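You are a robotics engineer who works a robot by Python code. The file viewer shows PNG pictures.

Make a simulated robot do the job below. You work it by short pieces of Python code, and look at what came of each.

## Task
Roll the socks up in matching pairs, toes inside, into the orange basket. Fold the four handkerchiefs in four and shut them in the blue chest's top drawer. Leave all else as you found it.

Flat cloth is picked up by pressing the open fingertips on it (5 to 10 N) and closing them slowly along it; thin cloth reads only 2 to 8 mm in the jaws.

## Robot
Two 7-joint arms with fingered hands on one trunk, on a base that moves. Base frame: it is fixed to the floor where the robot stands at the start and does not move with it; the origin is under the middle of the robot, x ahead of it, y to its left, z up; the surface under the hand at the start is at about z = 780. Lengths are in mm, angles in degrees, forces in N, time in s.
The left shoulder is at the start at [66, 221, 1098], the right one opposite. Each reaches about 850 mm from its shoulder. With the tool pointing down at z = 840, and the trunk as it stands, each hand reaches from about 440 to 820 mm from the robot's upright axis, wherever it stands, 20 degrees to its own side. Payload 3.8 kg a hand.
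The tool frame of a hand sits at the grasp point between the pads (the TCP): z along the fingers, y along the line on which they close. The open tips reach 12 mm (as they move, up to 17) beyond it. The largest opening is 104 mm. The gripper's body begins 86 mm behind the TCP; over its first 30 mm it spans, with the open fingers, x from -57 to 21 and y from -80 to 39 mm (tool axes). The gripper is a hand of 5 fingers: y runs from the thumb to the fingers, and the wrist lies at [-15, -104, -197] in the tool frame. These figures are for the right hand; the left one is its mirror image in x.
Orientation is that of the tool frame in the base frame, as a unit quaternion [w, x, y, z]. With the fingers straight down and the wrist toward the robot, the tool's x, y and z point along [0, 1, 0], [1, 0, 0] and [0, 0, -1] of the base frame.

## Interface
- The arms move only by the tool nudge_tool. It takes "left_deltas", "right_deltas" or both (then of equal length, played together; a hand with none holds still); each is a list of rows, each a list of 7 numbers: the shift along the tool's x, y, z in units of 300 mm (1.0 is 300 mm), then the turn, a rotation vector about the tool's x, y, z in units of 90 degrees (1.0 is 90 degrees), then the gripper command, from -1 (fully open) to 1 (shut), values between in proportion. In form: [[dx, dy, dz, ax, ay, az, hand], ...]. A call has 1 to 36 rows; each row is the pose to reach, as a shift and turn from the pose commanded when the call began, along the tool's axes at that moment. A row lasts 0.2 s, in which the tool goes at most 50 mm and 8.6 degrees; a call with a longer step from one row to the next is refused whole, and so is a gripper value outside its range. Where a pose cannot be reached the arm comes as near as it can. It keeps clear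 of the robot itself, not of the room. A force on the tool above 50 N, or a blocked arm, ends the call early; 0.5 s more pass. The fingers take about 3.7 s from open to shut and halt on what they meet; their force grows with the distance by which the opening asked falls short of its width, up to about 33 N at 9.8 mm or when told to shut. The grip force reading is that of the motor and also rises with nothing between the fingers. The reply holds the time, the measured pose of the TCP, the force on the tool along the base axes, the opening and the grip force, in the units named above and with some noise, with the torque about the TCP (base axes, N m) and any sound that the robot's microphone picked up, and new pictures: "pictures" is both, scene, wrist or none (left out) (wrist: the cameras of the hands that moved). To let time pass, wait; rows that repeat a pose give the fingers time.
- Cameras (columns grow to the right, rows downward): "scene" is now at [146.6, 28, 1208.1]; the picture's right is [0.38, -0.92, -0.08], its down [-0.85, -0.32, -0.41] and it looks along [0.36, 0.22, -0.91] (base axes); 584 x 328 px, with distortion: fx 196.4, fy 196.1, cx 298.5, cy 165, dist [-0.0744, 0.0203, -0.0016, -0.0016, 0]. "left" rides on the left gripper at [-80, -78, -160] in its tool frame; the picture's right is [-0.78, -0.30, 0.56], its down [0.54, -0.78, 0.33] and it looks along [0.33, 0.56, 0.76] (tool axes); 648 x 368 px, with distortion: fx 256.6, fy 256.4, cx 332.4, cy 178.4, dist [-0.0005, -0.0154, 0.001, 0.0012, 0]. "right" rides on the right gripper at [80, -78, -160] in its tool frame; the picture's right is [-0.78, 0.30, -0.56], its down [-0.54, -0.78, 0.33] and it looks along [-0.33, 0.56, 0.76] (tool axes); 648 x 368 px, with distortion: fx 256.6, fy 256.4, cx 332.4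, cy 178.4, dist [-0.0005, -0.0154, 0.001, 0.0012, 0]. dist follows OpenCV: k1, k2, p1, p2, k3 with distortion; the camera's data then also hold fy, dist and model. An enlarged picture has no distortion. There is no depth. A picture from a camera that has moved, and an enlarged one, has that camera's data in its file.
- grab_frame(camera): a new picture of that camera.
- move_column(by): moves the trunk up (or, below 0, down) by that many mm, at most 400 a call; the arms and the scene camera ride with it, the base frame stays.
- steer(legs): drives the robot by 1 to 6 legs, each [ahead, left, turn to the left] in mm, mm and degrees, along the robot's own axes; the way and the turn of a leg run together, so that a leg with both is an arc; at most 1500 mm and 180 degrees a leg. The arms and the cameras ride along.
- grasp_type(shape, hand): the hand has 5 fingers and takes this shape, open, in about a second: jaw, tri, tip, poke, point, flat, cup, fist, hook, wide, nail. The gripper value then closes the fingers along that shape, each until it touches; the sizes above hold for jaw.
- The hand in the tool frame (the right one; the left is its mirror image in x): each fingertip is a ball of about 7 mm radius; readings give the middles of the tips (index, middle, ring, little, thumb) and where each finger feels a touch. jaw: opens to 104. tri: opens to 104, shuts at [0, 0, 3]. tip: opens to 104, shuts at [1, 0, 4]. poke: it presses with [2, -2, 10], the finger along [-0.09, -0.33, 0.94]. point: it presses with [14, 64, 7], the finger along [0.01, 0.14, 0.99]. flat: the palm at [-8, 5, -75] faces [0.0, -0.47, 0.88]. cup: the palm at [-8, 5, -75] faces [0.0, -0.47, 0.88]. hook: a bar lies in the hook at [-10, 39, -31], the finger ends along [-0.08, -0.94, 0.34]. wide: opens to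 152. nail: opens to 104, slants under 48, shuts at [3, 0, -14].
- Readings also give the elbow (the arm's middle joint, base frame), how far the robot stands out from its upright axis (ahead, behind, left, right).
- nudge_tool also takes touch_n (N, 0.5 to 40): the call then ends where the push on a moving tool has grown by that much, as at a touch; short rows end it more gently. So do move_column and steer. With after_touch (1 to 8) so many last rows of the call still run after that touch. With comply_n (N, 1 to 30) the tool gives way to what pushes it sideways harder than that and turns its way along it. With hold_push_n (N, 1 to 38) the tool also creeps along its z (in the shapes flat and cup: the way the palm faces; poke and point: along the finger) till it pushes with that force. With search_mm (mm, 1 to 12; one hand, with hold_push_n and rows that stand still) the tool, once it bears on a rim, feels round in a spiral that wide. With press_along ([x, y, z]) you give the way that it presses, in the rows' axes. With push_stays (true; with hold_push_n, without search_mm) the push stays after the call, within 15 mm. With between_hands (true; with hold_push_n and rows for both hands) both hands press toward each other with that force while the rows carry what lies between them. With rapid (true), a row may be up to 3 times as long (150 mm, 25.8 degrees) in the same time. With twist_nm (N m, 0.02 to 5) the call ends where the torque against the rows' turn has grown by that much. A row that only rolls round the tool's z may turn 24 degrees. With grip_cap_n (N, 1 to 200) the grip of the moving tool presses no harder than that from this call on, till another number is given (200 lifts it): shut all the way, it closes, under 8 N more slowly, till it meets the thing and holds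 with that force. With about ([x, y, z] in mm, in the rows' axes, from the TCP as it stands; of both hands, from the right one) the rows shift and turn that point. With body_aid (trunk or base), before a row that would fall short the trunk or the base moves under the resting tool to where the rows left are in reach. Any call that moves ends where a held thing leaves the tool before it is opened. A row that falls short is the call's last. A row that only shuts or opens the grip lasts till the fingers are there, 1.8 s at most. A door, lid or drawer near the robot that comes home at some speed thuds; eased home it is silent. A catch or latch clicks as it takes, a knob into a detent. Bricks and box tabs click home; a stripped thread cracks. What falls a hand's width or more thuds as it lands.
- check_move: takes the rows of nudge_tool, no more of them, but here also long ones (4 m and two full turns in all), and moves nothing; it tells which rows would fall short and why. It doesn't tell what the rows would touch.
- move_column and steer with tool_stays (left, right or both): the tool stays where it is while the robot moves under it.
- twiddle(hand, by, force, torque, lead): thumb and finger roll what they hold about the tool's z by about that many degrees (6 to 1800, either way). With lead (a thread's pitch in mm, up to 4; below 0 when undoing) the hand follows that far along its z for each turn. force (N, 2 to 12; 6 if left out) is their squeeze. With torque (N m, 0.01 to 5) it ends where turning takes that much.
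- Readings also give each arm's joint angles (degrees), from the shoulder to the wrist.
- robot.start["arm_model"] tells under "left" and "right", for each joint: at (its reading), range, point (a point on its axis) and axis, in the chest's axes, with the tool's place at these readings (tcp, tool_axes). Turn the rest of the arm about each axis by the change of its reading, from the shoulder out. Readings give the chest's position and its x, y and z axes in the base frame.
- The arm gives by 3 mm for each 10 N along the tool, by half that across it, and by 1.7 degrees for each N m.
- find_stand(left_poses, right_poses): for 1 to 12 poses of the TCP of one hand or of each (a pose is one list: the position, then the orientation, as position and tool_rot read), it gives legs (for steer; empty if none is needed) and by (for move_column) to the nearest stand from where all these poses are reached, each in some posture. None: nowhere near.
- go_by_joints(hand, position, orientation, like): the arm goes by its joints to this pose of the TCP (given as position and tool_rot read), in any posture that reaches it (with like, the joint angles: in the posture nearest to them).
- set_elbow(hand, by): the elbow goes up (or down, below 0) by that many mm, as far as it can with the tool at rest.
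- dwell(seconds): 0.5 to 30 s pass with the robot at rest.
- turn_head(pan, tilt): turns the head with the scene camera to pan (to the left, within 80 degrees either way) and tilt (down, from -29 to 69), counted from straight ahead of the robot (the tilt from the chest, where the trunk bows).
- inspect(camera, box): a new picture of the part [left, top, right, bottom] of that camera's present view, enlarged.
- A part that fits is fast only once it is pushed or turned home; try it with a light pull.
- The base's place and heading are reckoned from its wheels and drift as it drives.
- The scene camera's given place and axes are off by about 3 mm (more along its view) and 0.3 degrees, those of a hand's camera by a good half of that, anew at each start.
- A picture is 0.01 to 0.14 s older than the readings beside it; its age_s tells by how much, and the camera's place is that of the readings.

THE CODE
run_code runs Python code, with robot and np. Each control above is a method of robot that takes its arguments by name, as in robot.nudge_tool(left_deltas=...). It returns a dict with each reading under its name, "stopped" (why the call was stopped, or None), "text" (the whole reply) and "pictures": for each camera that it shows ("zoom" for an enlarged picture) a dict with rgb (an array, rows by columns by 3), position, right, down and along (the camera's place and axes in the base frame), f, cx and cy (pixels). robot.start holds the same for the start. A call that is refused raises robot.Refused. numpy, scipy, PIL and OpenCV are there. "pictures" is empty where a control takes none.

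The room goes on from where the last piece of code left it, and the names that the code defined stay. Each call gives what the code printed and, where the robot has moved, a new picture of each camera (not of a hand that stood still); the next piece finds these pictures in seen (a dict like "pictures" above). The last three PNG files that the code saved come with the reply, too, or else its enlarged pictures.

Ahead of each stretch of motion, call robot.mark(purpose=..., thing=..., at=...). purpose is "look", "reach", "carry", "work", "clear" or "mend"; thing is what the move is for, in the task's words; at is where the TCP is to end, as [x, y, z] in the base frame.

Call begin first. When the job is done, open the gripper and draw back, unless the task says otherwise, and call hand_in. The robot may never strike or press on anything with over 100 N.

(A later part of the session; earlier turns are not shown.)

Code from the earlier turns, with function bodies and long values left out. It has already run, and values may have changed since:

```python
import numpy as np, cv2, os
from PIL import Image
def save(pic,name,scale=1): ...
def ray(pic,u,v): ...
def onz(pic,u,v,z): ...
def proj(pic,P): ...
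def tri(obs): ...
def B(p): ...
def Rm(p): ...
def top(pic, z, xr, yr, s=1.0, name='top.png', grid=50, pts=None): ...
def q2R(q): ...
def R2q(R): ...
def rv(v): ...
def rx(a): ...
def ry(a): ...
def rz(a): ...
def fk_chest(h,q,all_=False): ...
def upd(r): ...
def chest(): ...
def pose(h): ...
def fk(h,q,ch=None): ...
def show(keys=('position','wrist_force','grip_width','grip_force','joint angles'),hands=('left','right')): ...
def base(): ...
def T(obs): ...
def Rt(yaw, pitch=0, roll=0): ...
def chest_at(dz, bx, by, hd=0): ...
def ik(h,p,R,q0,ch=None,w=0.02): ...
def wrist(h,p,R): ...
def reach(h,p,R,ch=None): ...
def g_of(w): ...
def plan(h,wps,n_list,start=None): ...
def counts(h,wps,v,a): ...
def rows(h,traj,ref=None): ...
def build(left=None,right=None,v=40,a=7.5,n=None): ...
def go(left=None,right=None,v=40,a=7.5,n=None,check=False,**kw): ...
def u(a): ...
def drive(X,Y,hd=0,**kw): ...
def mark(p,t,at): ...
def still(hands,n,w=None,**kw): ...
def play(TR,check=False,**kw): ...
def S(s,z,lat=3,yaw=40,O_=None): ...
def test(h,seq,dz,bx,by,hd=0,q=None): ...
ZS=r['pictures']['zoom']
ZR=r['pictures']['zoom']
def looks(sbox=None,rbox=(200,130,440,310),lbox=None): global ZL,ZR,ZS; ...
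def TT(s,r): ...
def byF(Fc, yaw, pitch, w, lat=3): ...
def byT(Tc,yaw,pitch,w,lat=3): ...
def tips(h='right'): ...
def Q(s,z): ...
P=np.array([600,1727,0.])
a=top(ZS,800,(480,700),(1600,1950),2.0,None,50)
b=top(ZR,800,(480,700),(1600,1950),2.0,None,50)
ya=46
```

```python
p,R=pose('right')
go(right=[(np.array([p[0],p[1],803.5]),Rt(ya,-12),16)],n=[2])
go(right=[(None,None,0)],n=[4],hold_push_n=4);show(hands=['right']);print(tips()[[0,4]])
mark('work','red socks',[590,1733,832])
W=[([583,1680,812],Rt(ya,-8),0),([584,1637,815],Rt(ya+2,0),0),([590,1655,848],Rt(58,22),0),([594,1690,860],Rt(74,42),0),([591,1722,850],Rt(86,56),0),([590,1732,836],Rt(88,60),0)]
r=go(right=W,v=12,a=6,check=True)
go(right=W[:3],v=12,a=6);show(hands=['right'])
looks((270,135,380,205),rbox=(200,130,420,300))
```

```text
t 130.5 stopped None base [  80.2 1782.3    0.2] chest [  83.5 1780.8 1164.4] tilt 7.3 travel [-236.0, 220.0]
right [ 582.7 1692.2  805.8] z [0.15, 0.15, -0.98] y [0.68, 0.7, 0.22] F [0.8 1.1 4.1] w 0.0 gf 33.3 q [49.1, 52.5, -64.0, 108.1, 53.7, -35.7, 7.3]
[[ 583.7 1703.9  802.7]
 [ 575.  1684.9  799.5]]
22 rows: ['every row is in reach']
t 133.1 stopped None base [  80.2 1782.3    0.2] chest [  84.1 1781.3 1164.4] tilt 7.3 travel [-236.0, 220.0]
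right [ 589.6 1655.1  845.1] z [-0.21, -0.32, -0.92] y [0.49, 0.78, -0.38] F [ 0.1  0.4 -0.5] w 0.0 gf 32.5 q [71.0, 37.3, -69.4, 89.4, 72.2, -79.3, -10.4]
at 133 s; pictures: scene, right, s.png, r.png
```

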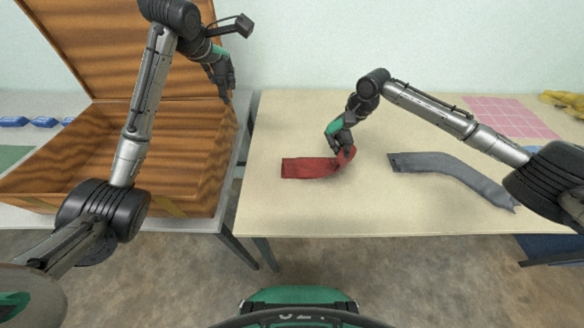

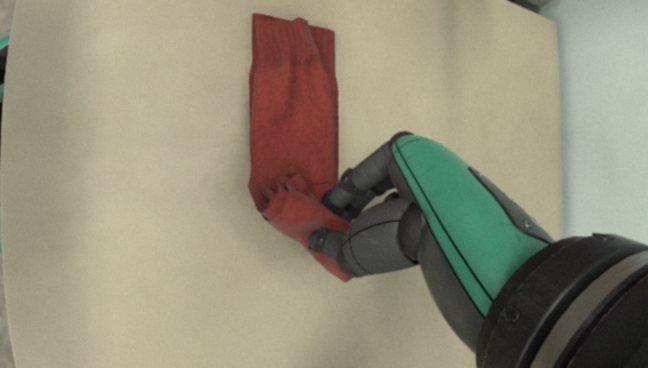

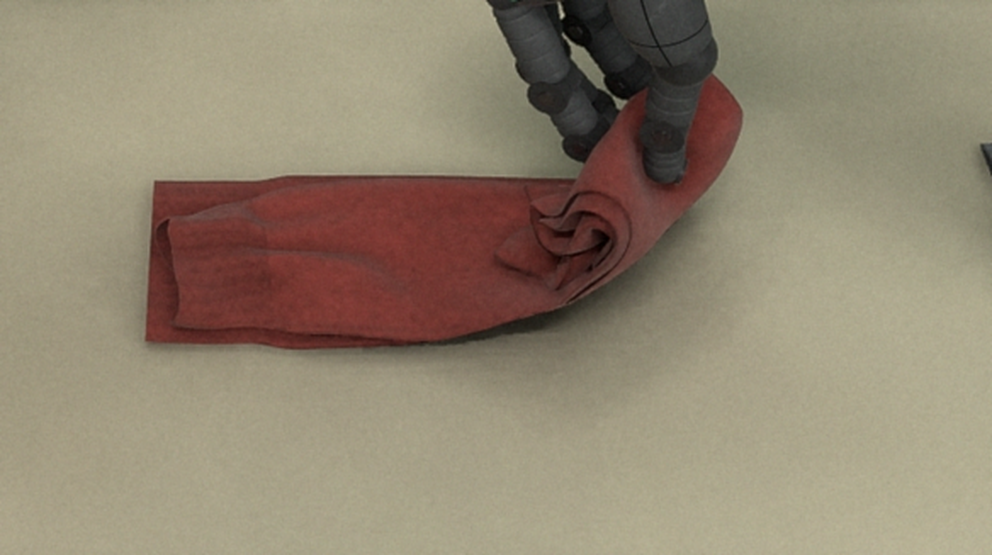

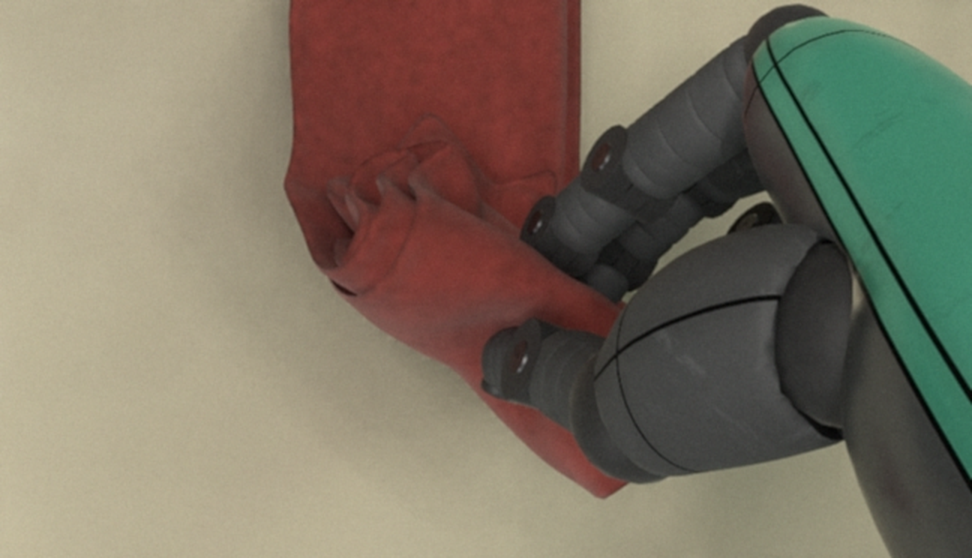

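```python
print(Rm(onz(ZS,152/ (992/ZS['rgb'].shape[1]),182/(992/ZS['rgb'].shape[1]),790)),Rm(onz(ZS,147/ (992/ZS['rgb'].shape[1]),340/(992/ZS['rgb'].shape[1]),790)))
W=[([587,1688,858],Rt(74,42),0),([580,1718,850],Rt(86,56),0),([578,1728,834],Rt(88,62),0)]
go(right=W,v=12,a=6);show(hands=['right'])
looks((270,135,370,205),rbox=(200,130,420,300))
```

```text
[ 623.4 1836.5  790. ] [ 543.7 1834.3  790. ]
t 136.5 stopped None base [  80.2 1782.3    0.2] chest [  83.8 1780.8 1164.4] tilt 7.3 travel [-236.0, 220.0]
right [ 577.9 1727.6  834.7] z [-0.03, -0.88, -0.47] y [0.02, 0.47, -0.88] F [ 0.4  0.6 -0.1] w 0.0 gf 33.4 q [80.6, -0.7, -89.6, 56.6, 63.0, -103.2, -30.3]
at 137 s; pictures: scene, right, s.png, r.png
```

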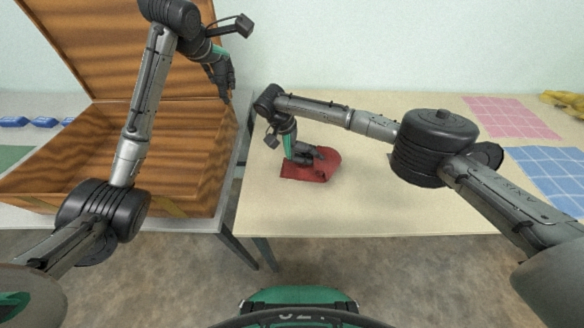

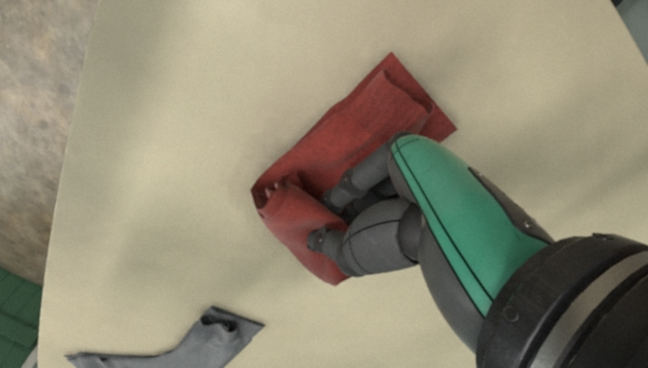

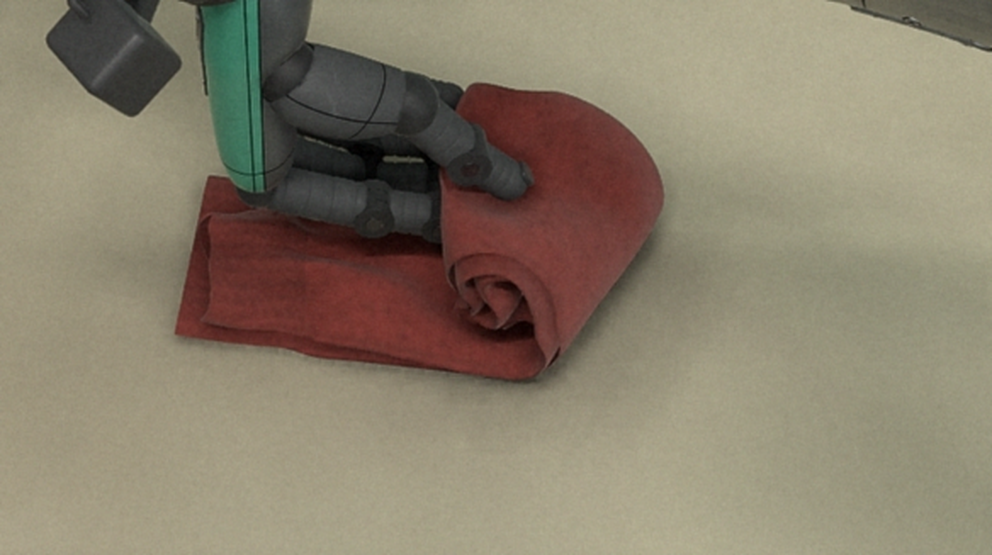

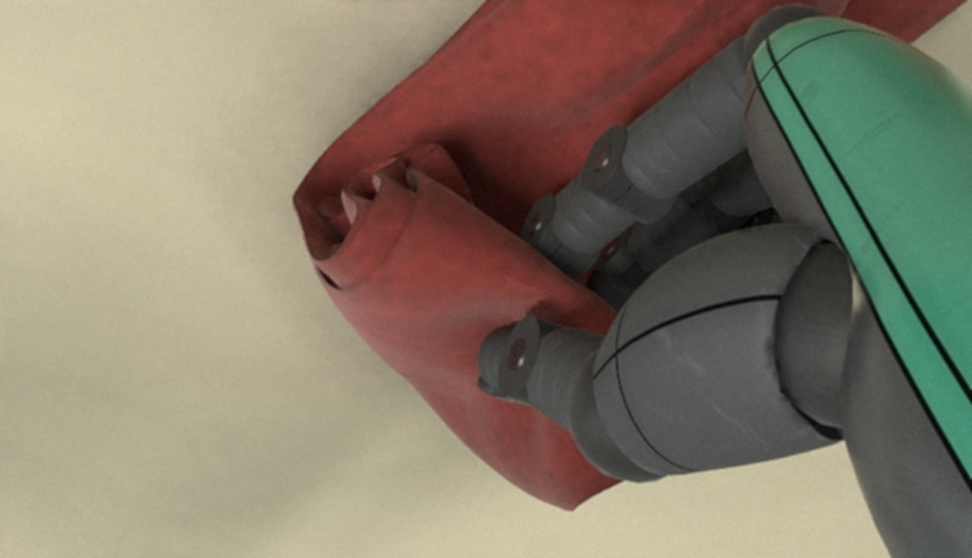

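```python
P=np.array([579,1730,0.])
go(right=[(P+[0,0,829],Rt(88,60),0),(P+u(86)*3+[0,0,829],Rt(88,57),24),(P+u(86)*30+[0,0,830],Rt(88,45),28),(P+u(86)*44+[0,0,855],Rt(86,32),40),(P+u(86)*0+[0,0,900],Rt(80,3),66)],n=[1,4,3,3,5]);show(hands=['right'])
looks((260,125,370,205),rbox=(160,130,440,368))
a=top(ZS,800,(480,700),(1600,1900),2.0,None,50);b=top(ZR,800,(480,700),(1600,1900),2.0,None,50)
Image.fromarray(np.hstack([a,b])).save('a.png')
```

```text
t 140.2 stopped None base [  80.1 1782.3    0.2] chest [  84.  1780.4 1164. ] tilt 7.4 travel [-236.0, 220.0]
right [ 579.3 1729.3  900.7] z [-0.01, -0.05, -1.0] y [0.18, 0.98, -0.05] F [-0.1  0.3 -0.3] w 63.2 gf 0.1 q [67.8, 37.0, -60.9, 95.1, 84.3, -71.8, -30.9]
at 140 s; pictures: scene, right, s.png, r.png, a.png
```

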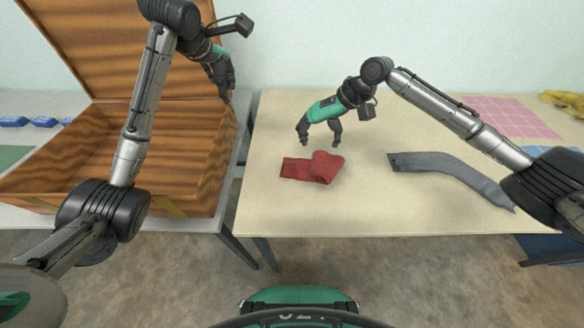

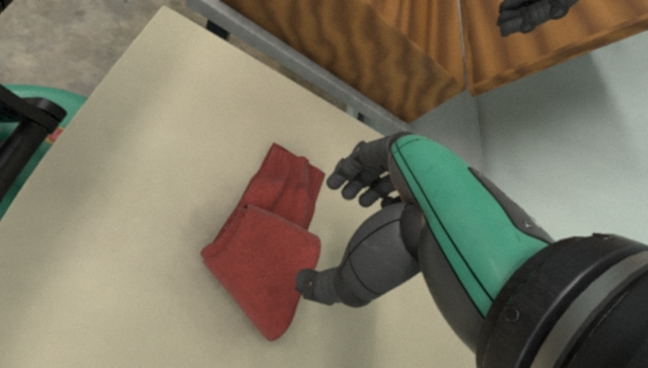

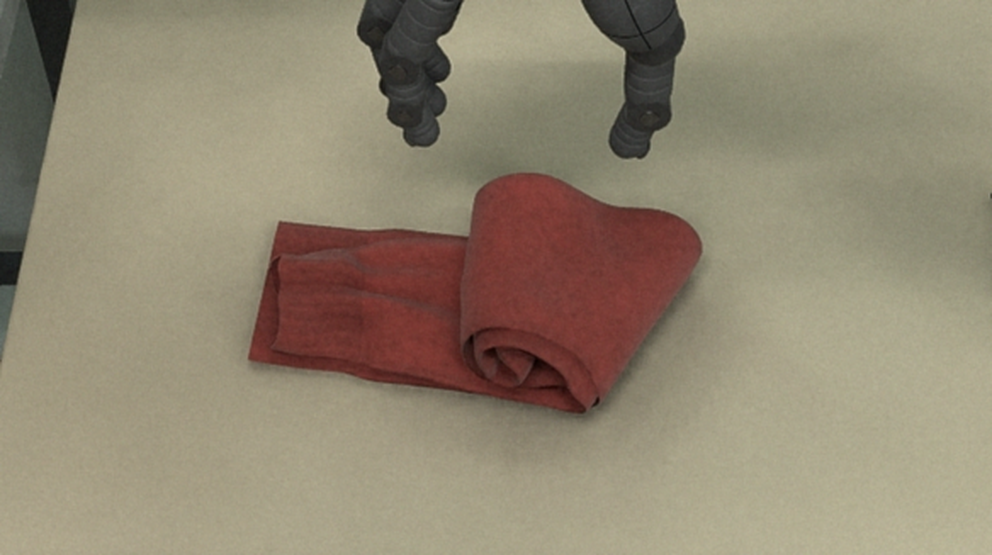

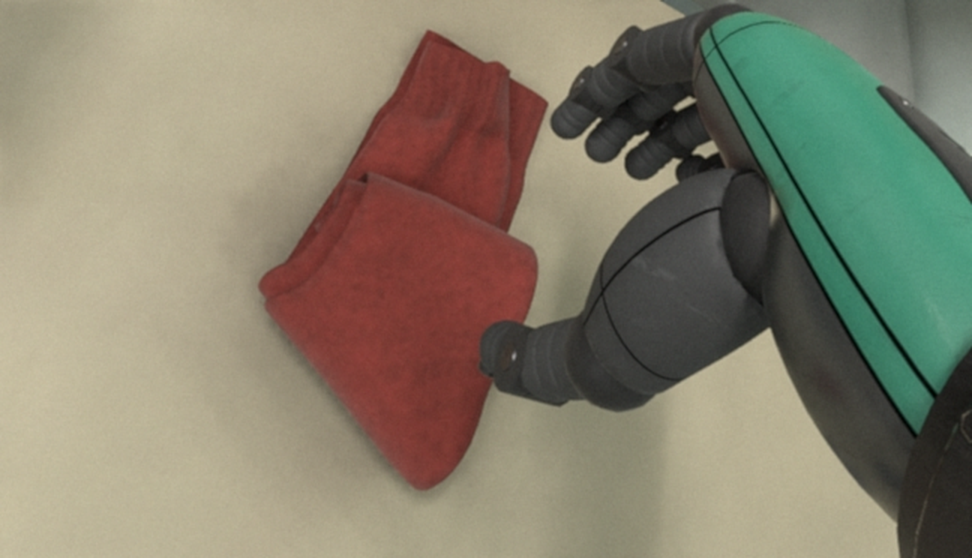

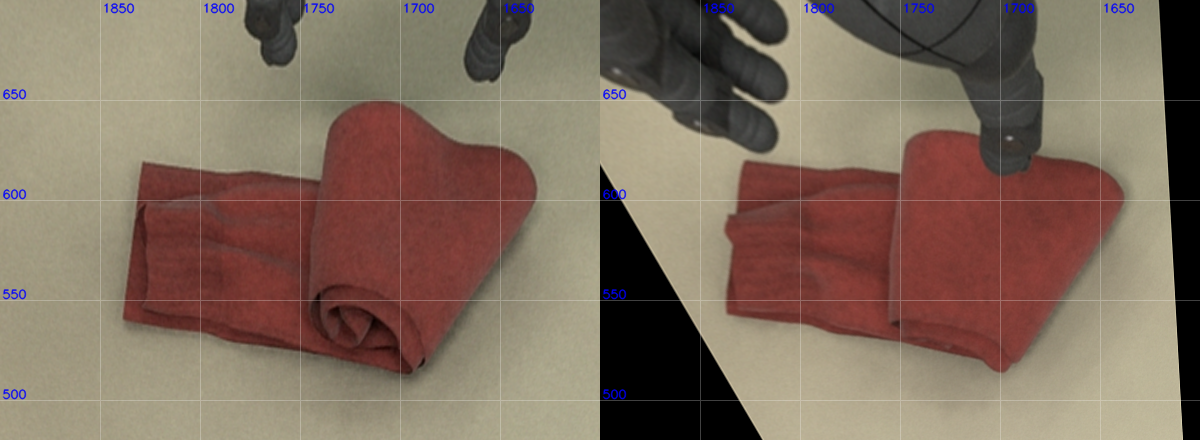

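```python
E=np.array([552,1669,0.]);ya=72
mark('reach','roll of red socks',Q(25,806))
go(right=[byF(Q(64,868),ya,-16,66),byF(Q(64,822),ya,-16,65)],v=20,a=6)
r=go(right=[byF(Q(64,813),ya,-14,65)],v=3,touch_n=4);show(hands=['right']);print(tips()[[0,4]])
go(right=[byF(Q(64,809),ya,-13,44),byF(Q(63,807),ya,-8,28)],n=[5,4]);show(hands=['right']);print(tips()[[0,4]])
looks((290,140,360,200),rbox=(220,150,400,290))
```

```text
t 143.2 stopped None base [  80.2 1782.3    0.2] chest [  84.  1780.7 1164. ] tilt 7.4 travel [-236.0, 220.0]
right [ 557.3 1693.3  807.2] z [0.07, 0.23, -0.97] y [0.3, 0.92, 0.24] F [0.  0.4 0.1] w 63.4 gf 0.0 q [44.0, 49.7, -53.7, 100.4, 91.8, -46.3, -46.1]
[[ 563.9 1732.4  813.5]
 [ 545.5 1656.9  795. ]]
t 145.5 stopped None base [  80.2 1782.3    0.2] chest [  83.8 1780.5 1164. ] tilt 7.3 travel [-236.0, 220.0]
right [ 560.9 1708.8  809.5] z [0.04, 0.14, -0.99] y [0.31, 0.94, 0.14] F [-0.1  0.   2.4] w 18.3 gf 1.3 q [49.4, 45.7, -57.4, 99.8, 83.1, -51.2, -36.3]
[[ 559.9 1725.1  807.3]
 [ 556.2 1694.3  804.5]]
at 146 s; pictures: scene, right, s.png, r.png
```

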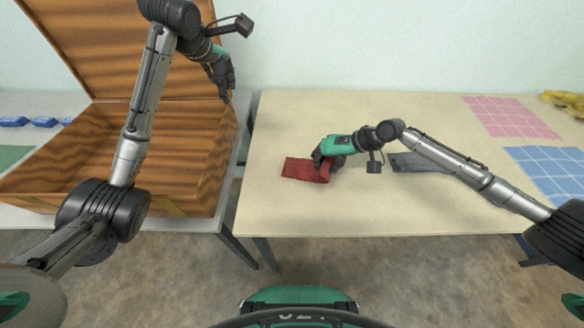

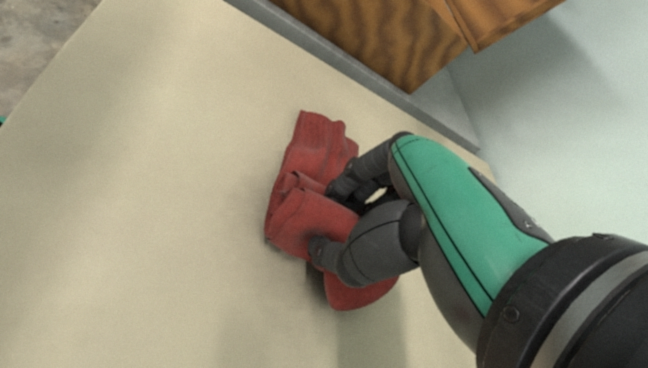

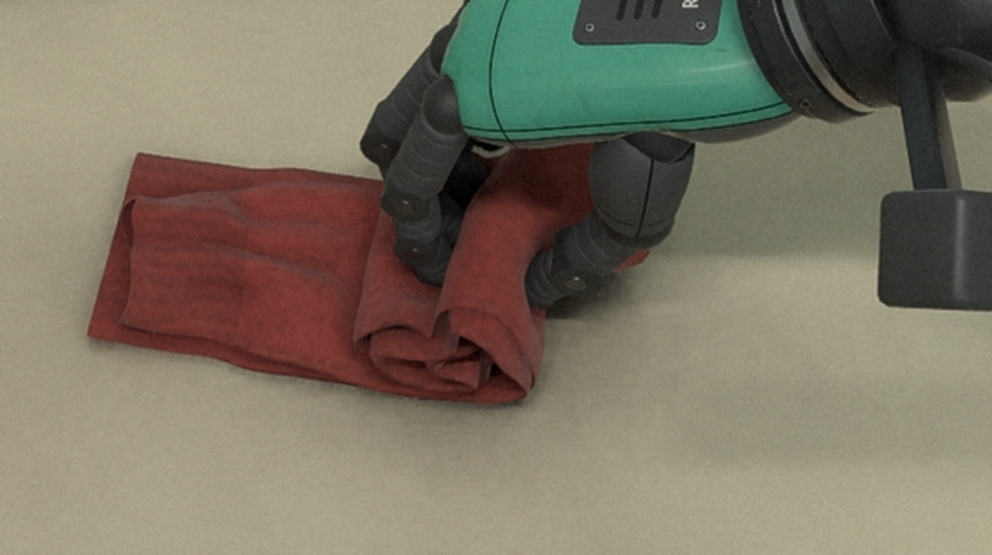

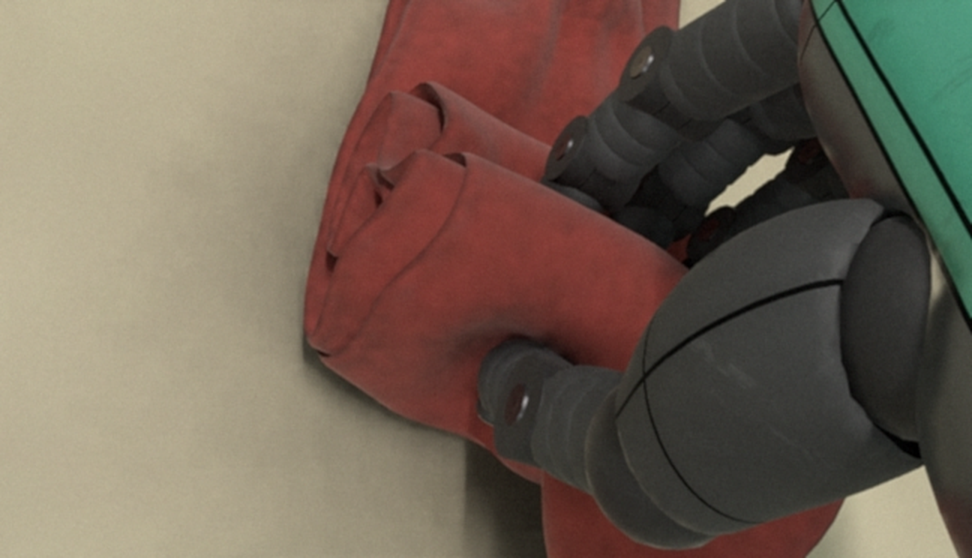

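```python
p,R=pose('right')
go(right=[(np.array([p[0],p[1],805]),Rt(ya,-12),20)],n=[2])
go(right=[(None,None,0)],n=[4],hold_push_n=4);show(hands=['right']);print(tips()[[0,4]])
mark('work','red socks',[567,1757,835])
W=[([560,1702,814],Rt(ya,-8),0),([554,1660,818],Rt(ya+2,2),0),([556,1680,852],Rt(78,25),0),([561,1715,864],Rt(82,46),0),([565,1742,852],Rt(84,62),0),([566,1748,838],Rt(84,68),0)]
r=go(right=W,v=12,a=6,check=True)
go(right=W[:4],v=12,a=6);show(hands=['right'])
looks((280,135,380,205),rbox=(200,130,420,300))
```

```text
t 148.5 stopped None base [  80.1 1782.3    0.2] chest [  83.6 1780.8 1164. ] tilt 7.3 travel [-236.0, 220.0]
right [ 561.6 1708.8  808.4] z [0.06, 0.2, -0.98] y [0.3, 0.93, 0.21] F [-0.2  1.8  4.8] w 3.1 gf 33.4 q [46.8, 46.6, -55.6, 99.5, 87.1, -48.2, -41.3]
[[ 559.8 1722.8  806.3]
 [ 557.9 1700.4  803.5]]
18 rows: ['every row is in reach']
t 151.6 stopped None base [  80.3 1782.4    0.2] chest [  84.2 1781.1 1164. ] tilt 7.4 travel [-236.0, 220.0]
right [ 561.2 1715.1  862.1] z [-0.1, -0.71, -0.69] y [0.1, 0.69, -0.72] F [0.  0.6 0.2] w 2.3 gf 33.1 q [77.3, 15.0, -76.7, 77.9, 66.1, -101.7, -22.5]
at 152 s; pictures: scene, right, s.png, r.png
```

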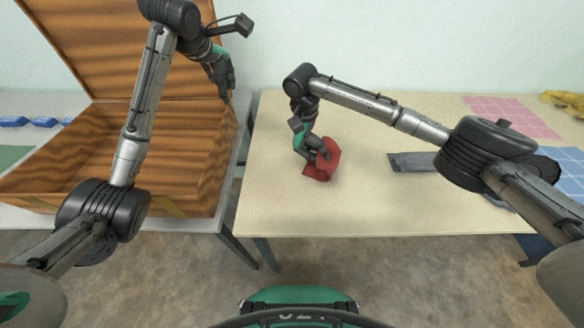

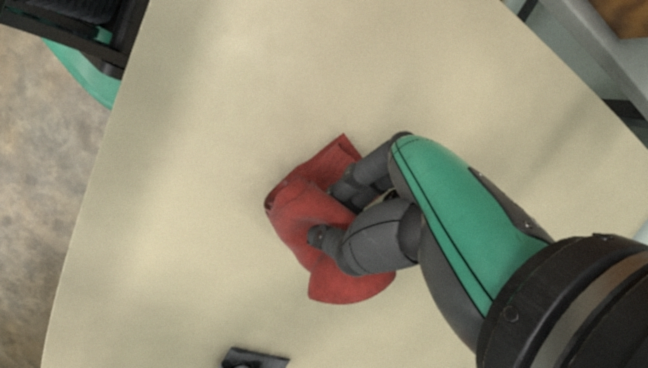

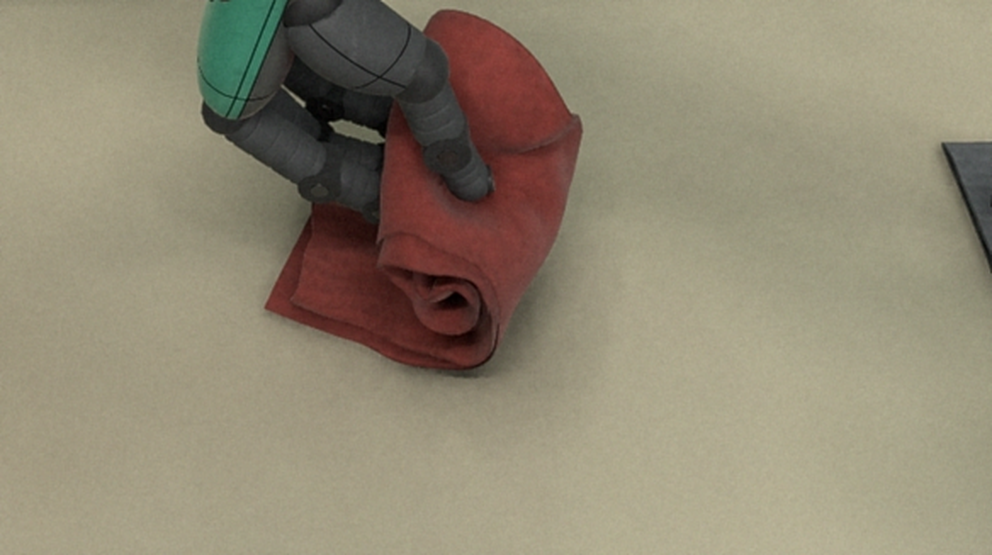

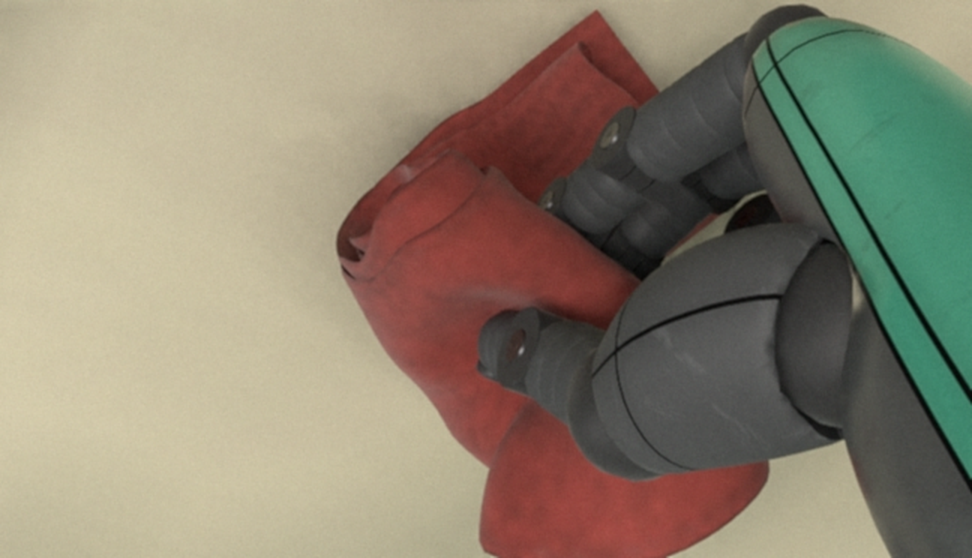

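```python
W=[([570,1742,854],Rt(78,62),0),([573,1752,836],Rt(76,68),0)]
go(right=W,v=10,a=6);show(hands=['right'])
P=np.array([573,1752,0.])
go(right=[(P+u(76)*3+[0,0,834],Rt(76,62),26),(P+u(76)*32+[0,0,830],Rt(76,47),30),(P+u(76)*46+[0,0,858],Rt(76,32),44),(P+u(76)*-5+[0,0,905],Rt(76,0),78)],n=[4,3,3,5]);show(hands=['right'])
looks((270,125,370,200),rbox=(160,130,440,368))
a=top(ZS,800,(480,700),(1600,1900),2.0,None,50);b=top(ZR,800,(480,700),(1600,1900),2.0,None,50)
Image.fromarray(np.hstack([a,b])).save('a.png')
```

```text
t 153.2 stopped None base [  80.2 1782.4    0.2] chest [  84.  1781.3 1164. ] tilt 7.4 travel [-236.0, 220.0]
right [ 572.3 1752.4  835.1] z [-0.23, -0.9, -0.37] y [0.09, 0.36, -0.93] F [-0.1  0.6 -0.1] w 2.4 gf 33.1 q [80.9, -17.5, -92.2, 27.9, 64.9, -104.8, -29.4]
t 156.7 stopped None base [  80.1 1782.3    0.2] chest [  83.9 1780.4 1163.4] tilt 7.4 travel [-236.0, 220.0]
right [ 572.1 1745.9  905.3] z [0.0, -0.01, -1.0] y [0.24, 0.97, -0.01] F [-0.   0.2 -0.3] w 78.5 gf 0.0 q [67.7, 37.9, -61.8, 98.9, 82.6, -67.7, -24.8]
at 157 s; pictures: scene, right, s.png, r.png, a.png
```

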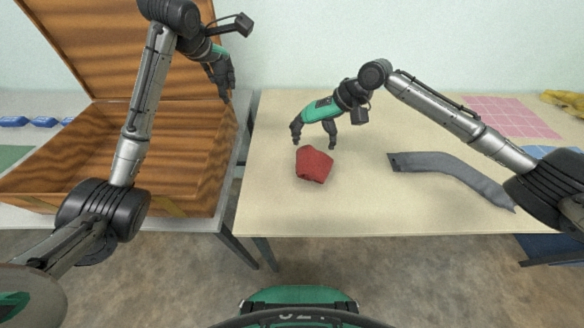

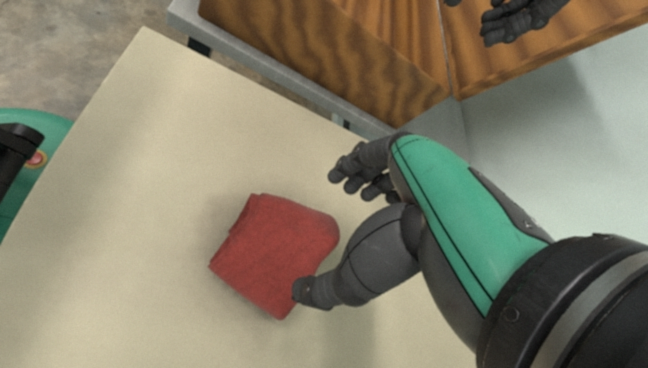

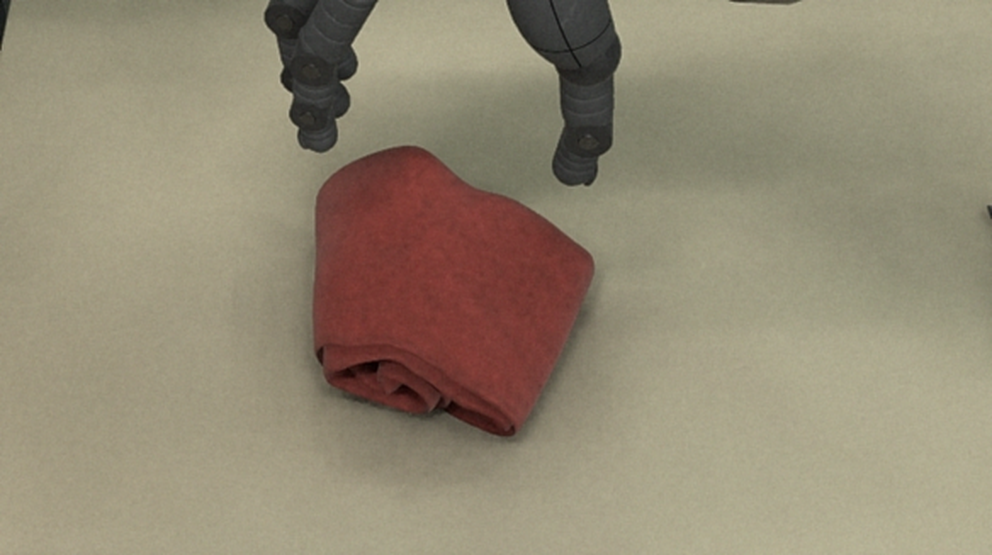

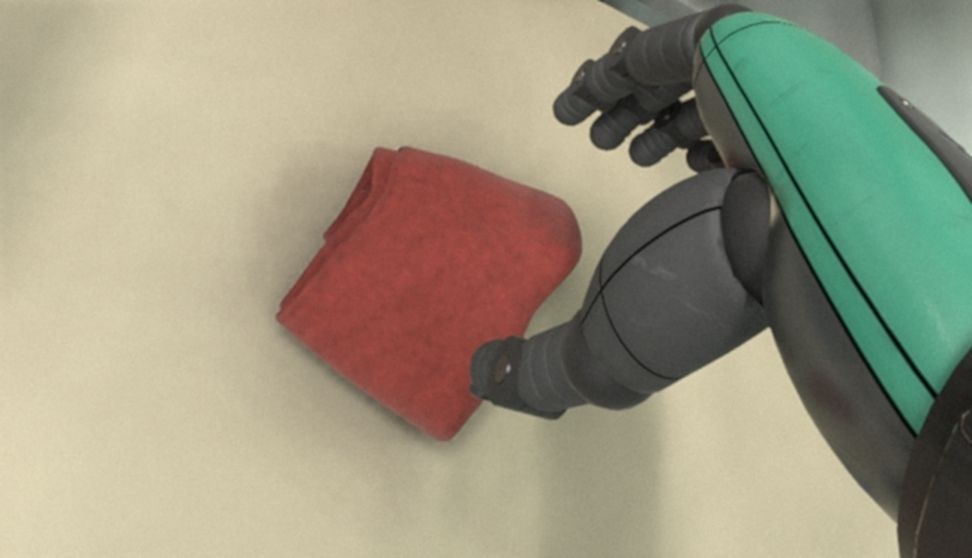

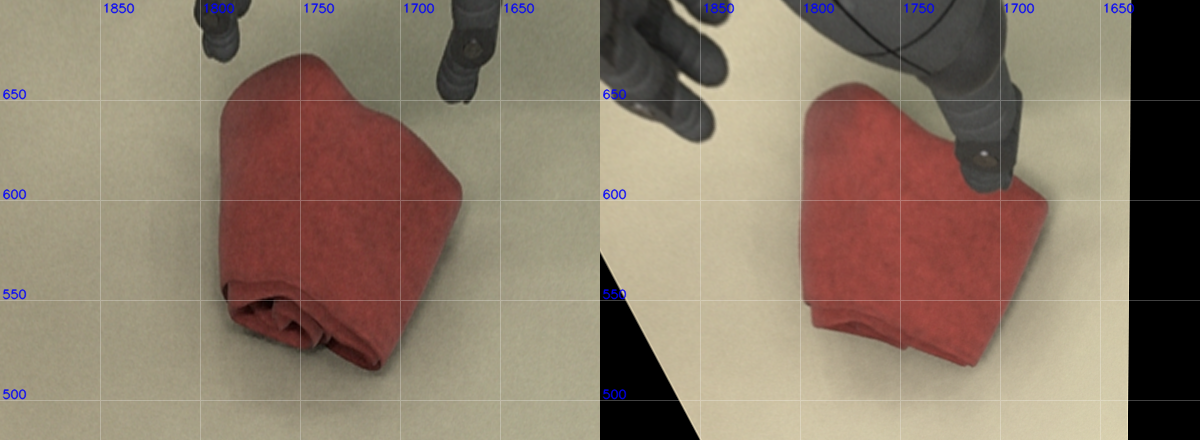

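```python
ks=992/ZS['rgb'].shape[1]
print('trail near',TT((513,432),(279,317)),'trail far',TT((593,265),(447,439)),'lead near',TT((323,347),(400,149)))
looks((292,160,336,190),rbox=None)
im=ZS['rgb'].astype(float);im=np.clip((im/255)**0.6*255,0,255).astype(np.uint8);Image.fromarray(im).resize((1168,int(1168*im.shape[0]/im.shape[1])),Image.LANCZOS).save('s.png')
```

```text
trail near (array([ 517.5, 1711.8,  800.2]), [1.7, 1.7]) trail far (array([ 589.5, 1675.4,  817.4]), [2.6, 2.6]) lead near (array([ 541.4, 1786.2,  824.1]), [0.5, 0.5])
at 157 s; pictures: s.png
```

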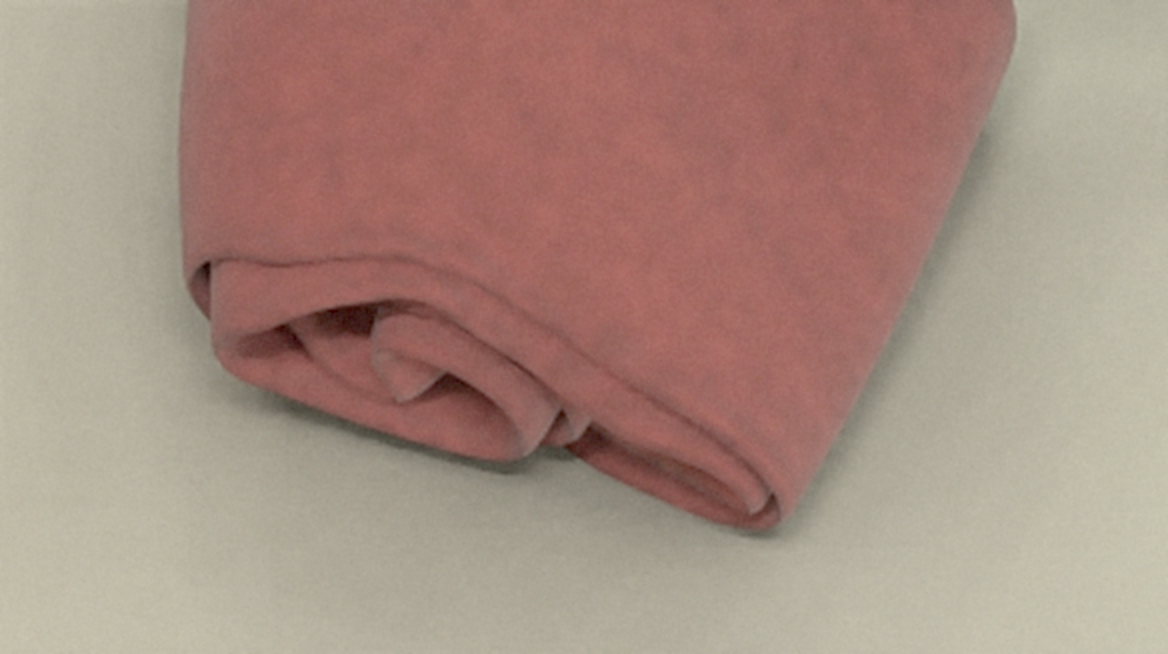

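```python
C=np.array([574,1765,0.]);ya=84
mark('reach','roll of red socks',C+[0,0,818])
def byC(c,z,yaw,pitch,w,lat=3):
    R=Rt(yaw,pitch);return (np.array([c[0],c[1],z])-R@np.array([0,0,3.6])+u(yaw+90)*lat,R,w)
go(right=[byC(C,865,ya,-22,60),byC(C,830,ya,-24,60)],v=20,a=6)
go(right=[byC(C,814,ya,-24,60)],v=4,touch_n=5);show(hands=['right']);print(tips()[[0,4]])
looks((280,135,360,200),rbox=(220,150,400,300))
```

```text
>> ["stopped in row 4 (right hand): the force on the tool changed by as much as was asked; the commanded pose now lies on the row's line, as far along as the tool got"]
t 159.9 stopped stopped in row 4 (right hand): the force on the tool changed by as much as was asked; the commanded pose now lies on the row's line, as far along as the tool got base [  80.2 1782.3    0.2] chest [  83.6 1780.8 1163.1] tilt 7.4 travel [-236.0, 221.0]
right [ 570.3 1764.   825.2] z [0.04, 0.4, -0.91] y [0.1, 0.91, 0.41] F [-0.6  0.3  3.8] w 61.7 gf 0.1 q [47.2, 36.9, -52.6, 88.5, 104.2, -52.8, -64.3]
[[ 568.7 1799.3  837.1]
 [ 567.1 1731.8  806.8]]
at 160 s; pictures: scene, right, s.png, r.png
```

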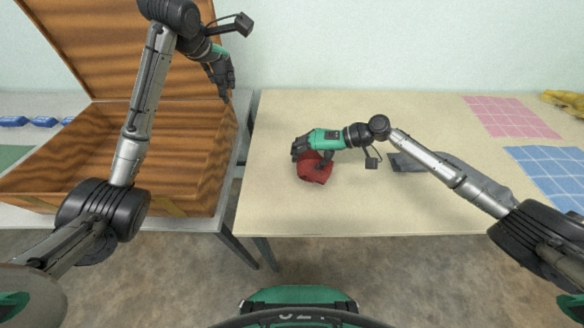

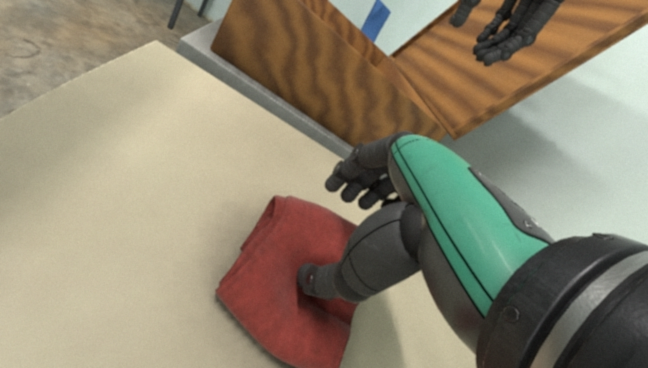

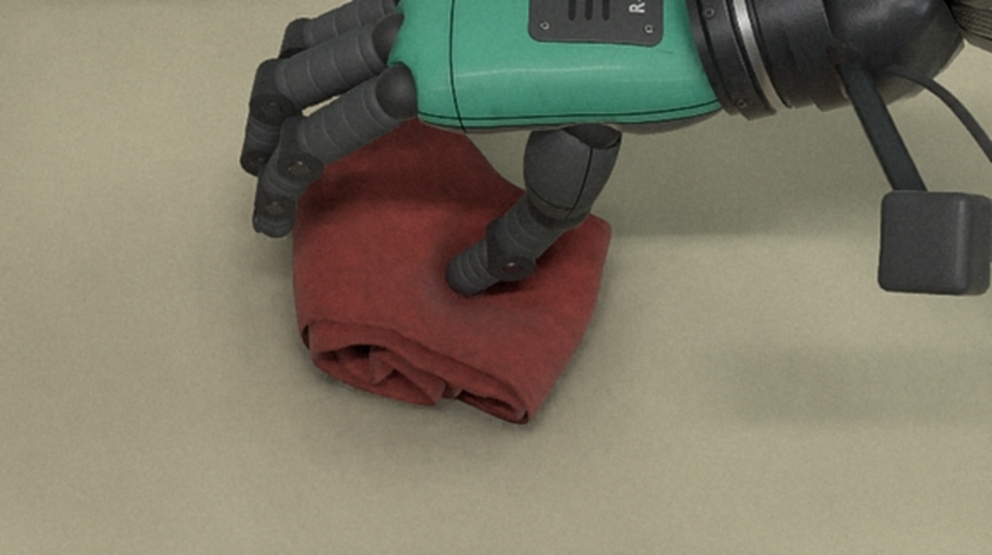

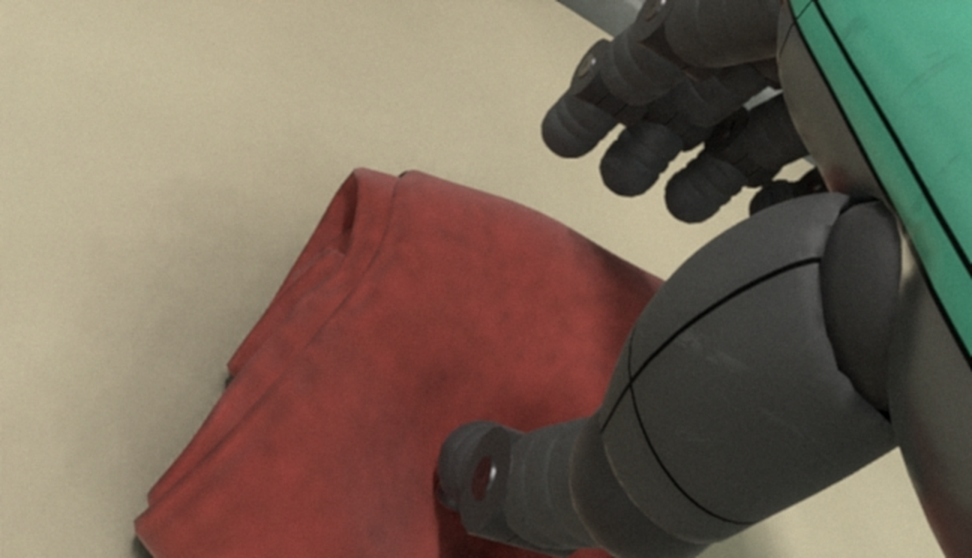

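```python
C=np.array([571,1756,0.]);ya=80
go(right=[byC(C+[0,4,0],832,ya,-20,72),byC(C,822,ya,-16,74)],n=[3,2])
go(right=[byC(C,809,ya,-16,74)],v=4,touch_n=4);print(tips()[[0,4]])
p,R=pose('right')
go(right=[(p+[0,0,3],R,0)],n=[13]);show(hands=['right']);print(tips()[[0,4]])
looks((280,135,360,200),rbox=(220,150,400,300))
```

```text
>> ["stopped in row 3 (right hand): the force on the tool changed by as much as was asked; the commanded pose now lies on the row's line, as far along as the tool got"]
[[ 569.4 1798.7  823.8]
 [ 560.5 1713.7  800.9]]
t 168.4 stopped None base [  80.2 1782.3    0.2] chest [  84.  1780.8 1163.1] tilt 7.4 travel [-236.0, 221.0]
right [ 568.  1756.2  817.7] z [0.05, 0.27, -0.96] y [0.16, 0.95, 0.28] F [0.1 0.5 1.3] w 0.0 gf 33.3 q [50.2, 39.1, -56.9, 93.0, 93.8, -51.0, -51.1]
[[ 562.5 1762.   814. ]
 [ 565.6 1738.2  809.2]]
at 169 s; pictures: scene, right, s.png, r.png
```

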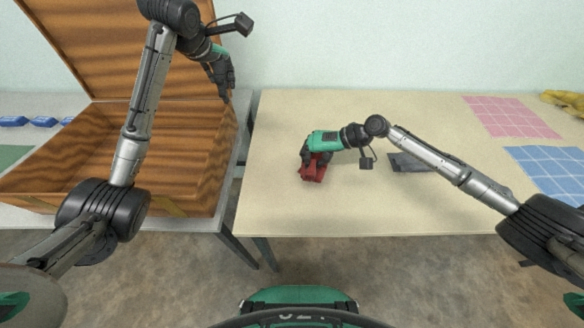

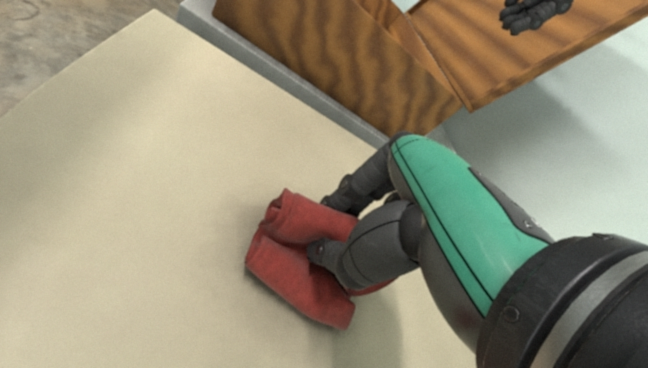

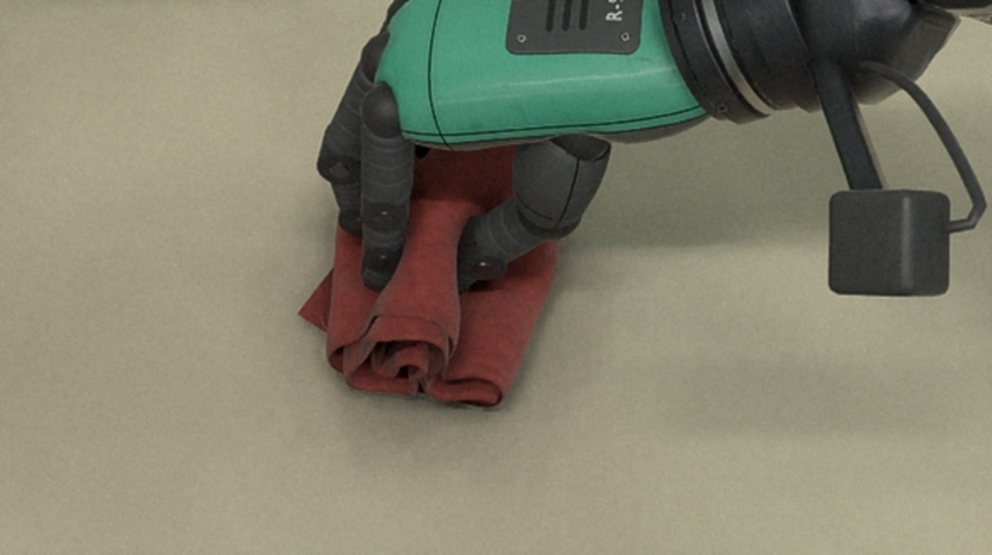

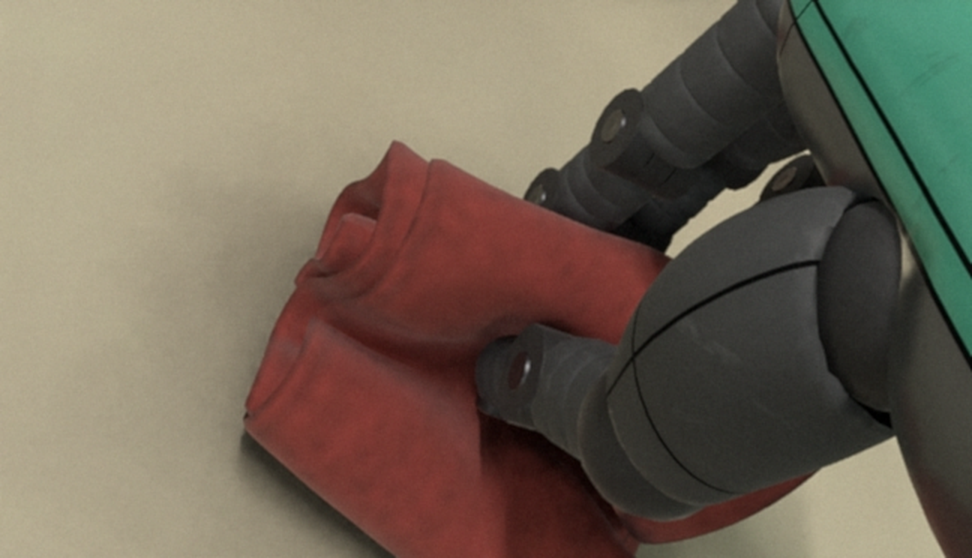

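```python
mark('work','red socks',[565,1748,832])
W=[([566,1748,838],Rt(78,10),0),([563,1738,850],Rt(76,40),0),([563,1738,846],Rt(76,62),0),([564,1742,834],Rt(76,72),0)]
r=go(right=W,v=12,a=6,check=True)
go(right=W,v=12,a=6);show(hands=['right'])
looks((280,135,360,200),rbox=(220,150,400,300))
```

```text
17 rows: ['every row is in reach']
t 173.0 stopped None base [  80.1 1782.3    0.2] chest [  84.2 1780.6 1163.1] tilt 7.4 travel [-236.0, 221.0]
right [ 564.1 1741.4  834.7] z [-0.23, -0.92, -0.31] y [0.07, 0.3, -0.95] F [ 0.   0.6 -0.2] w 0.0 gf 32.5 q [79.7, -16.8, -92.0, 29.6, 62.2, -108.0, -28.9]
at 173 s; pictures: scene, right, s.png, r.png
```

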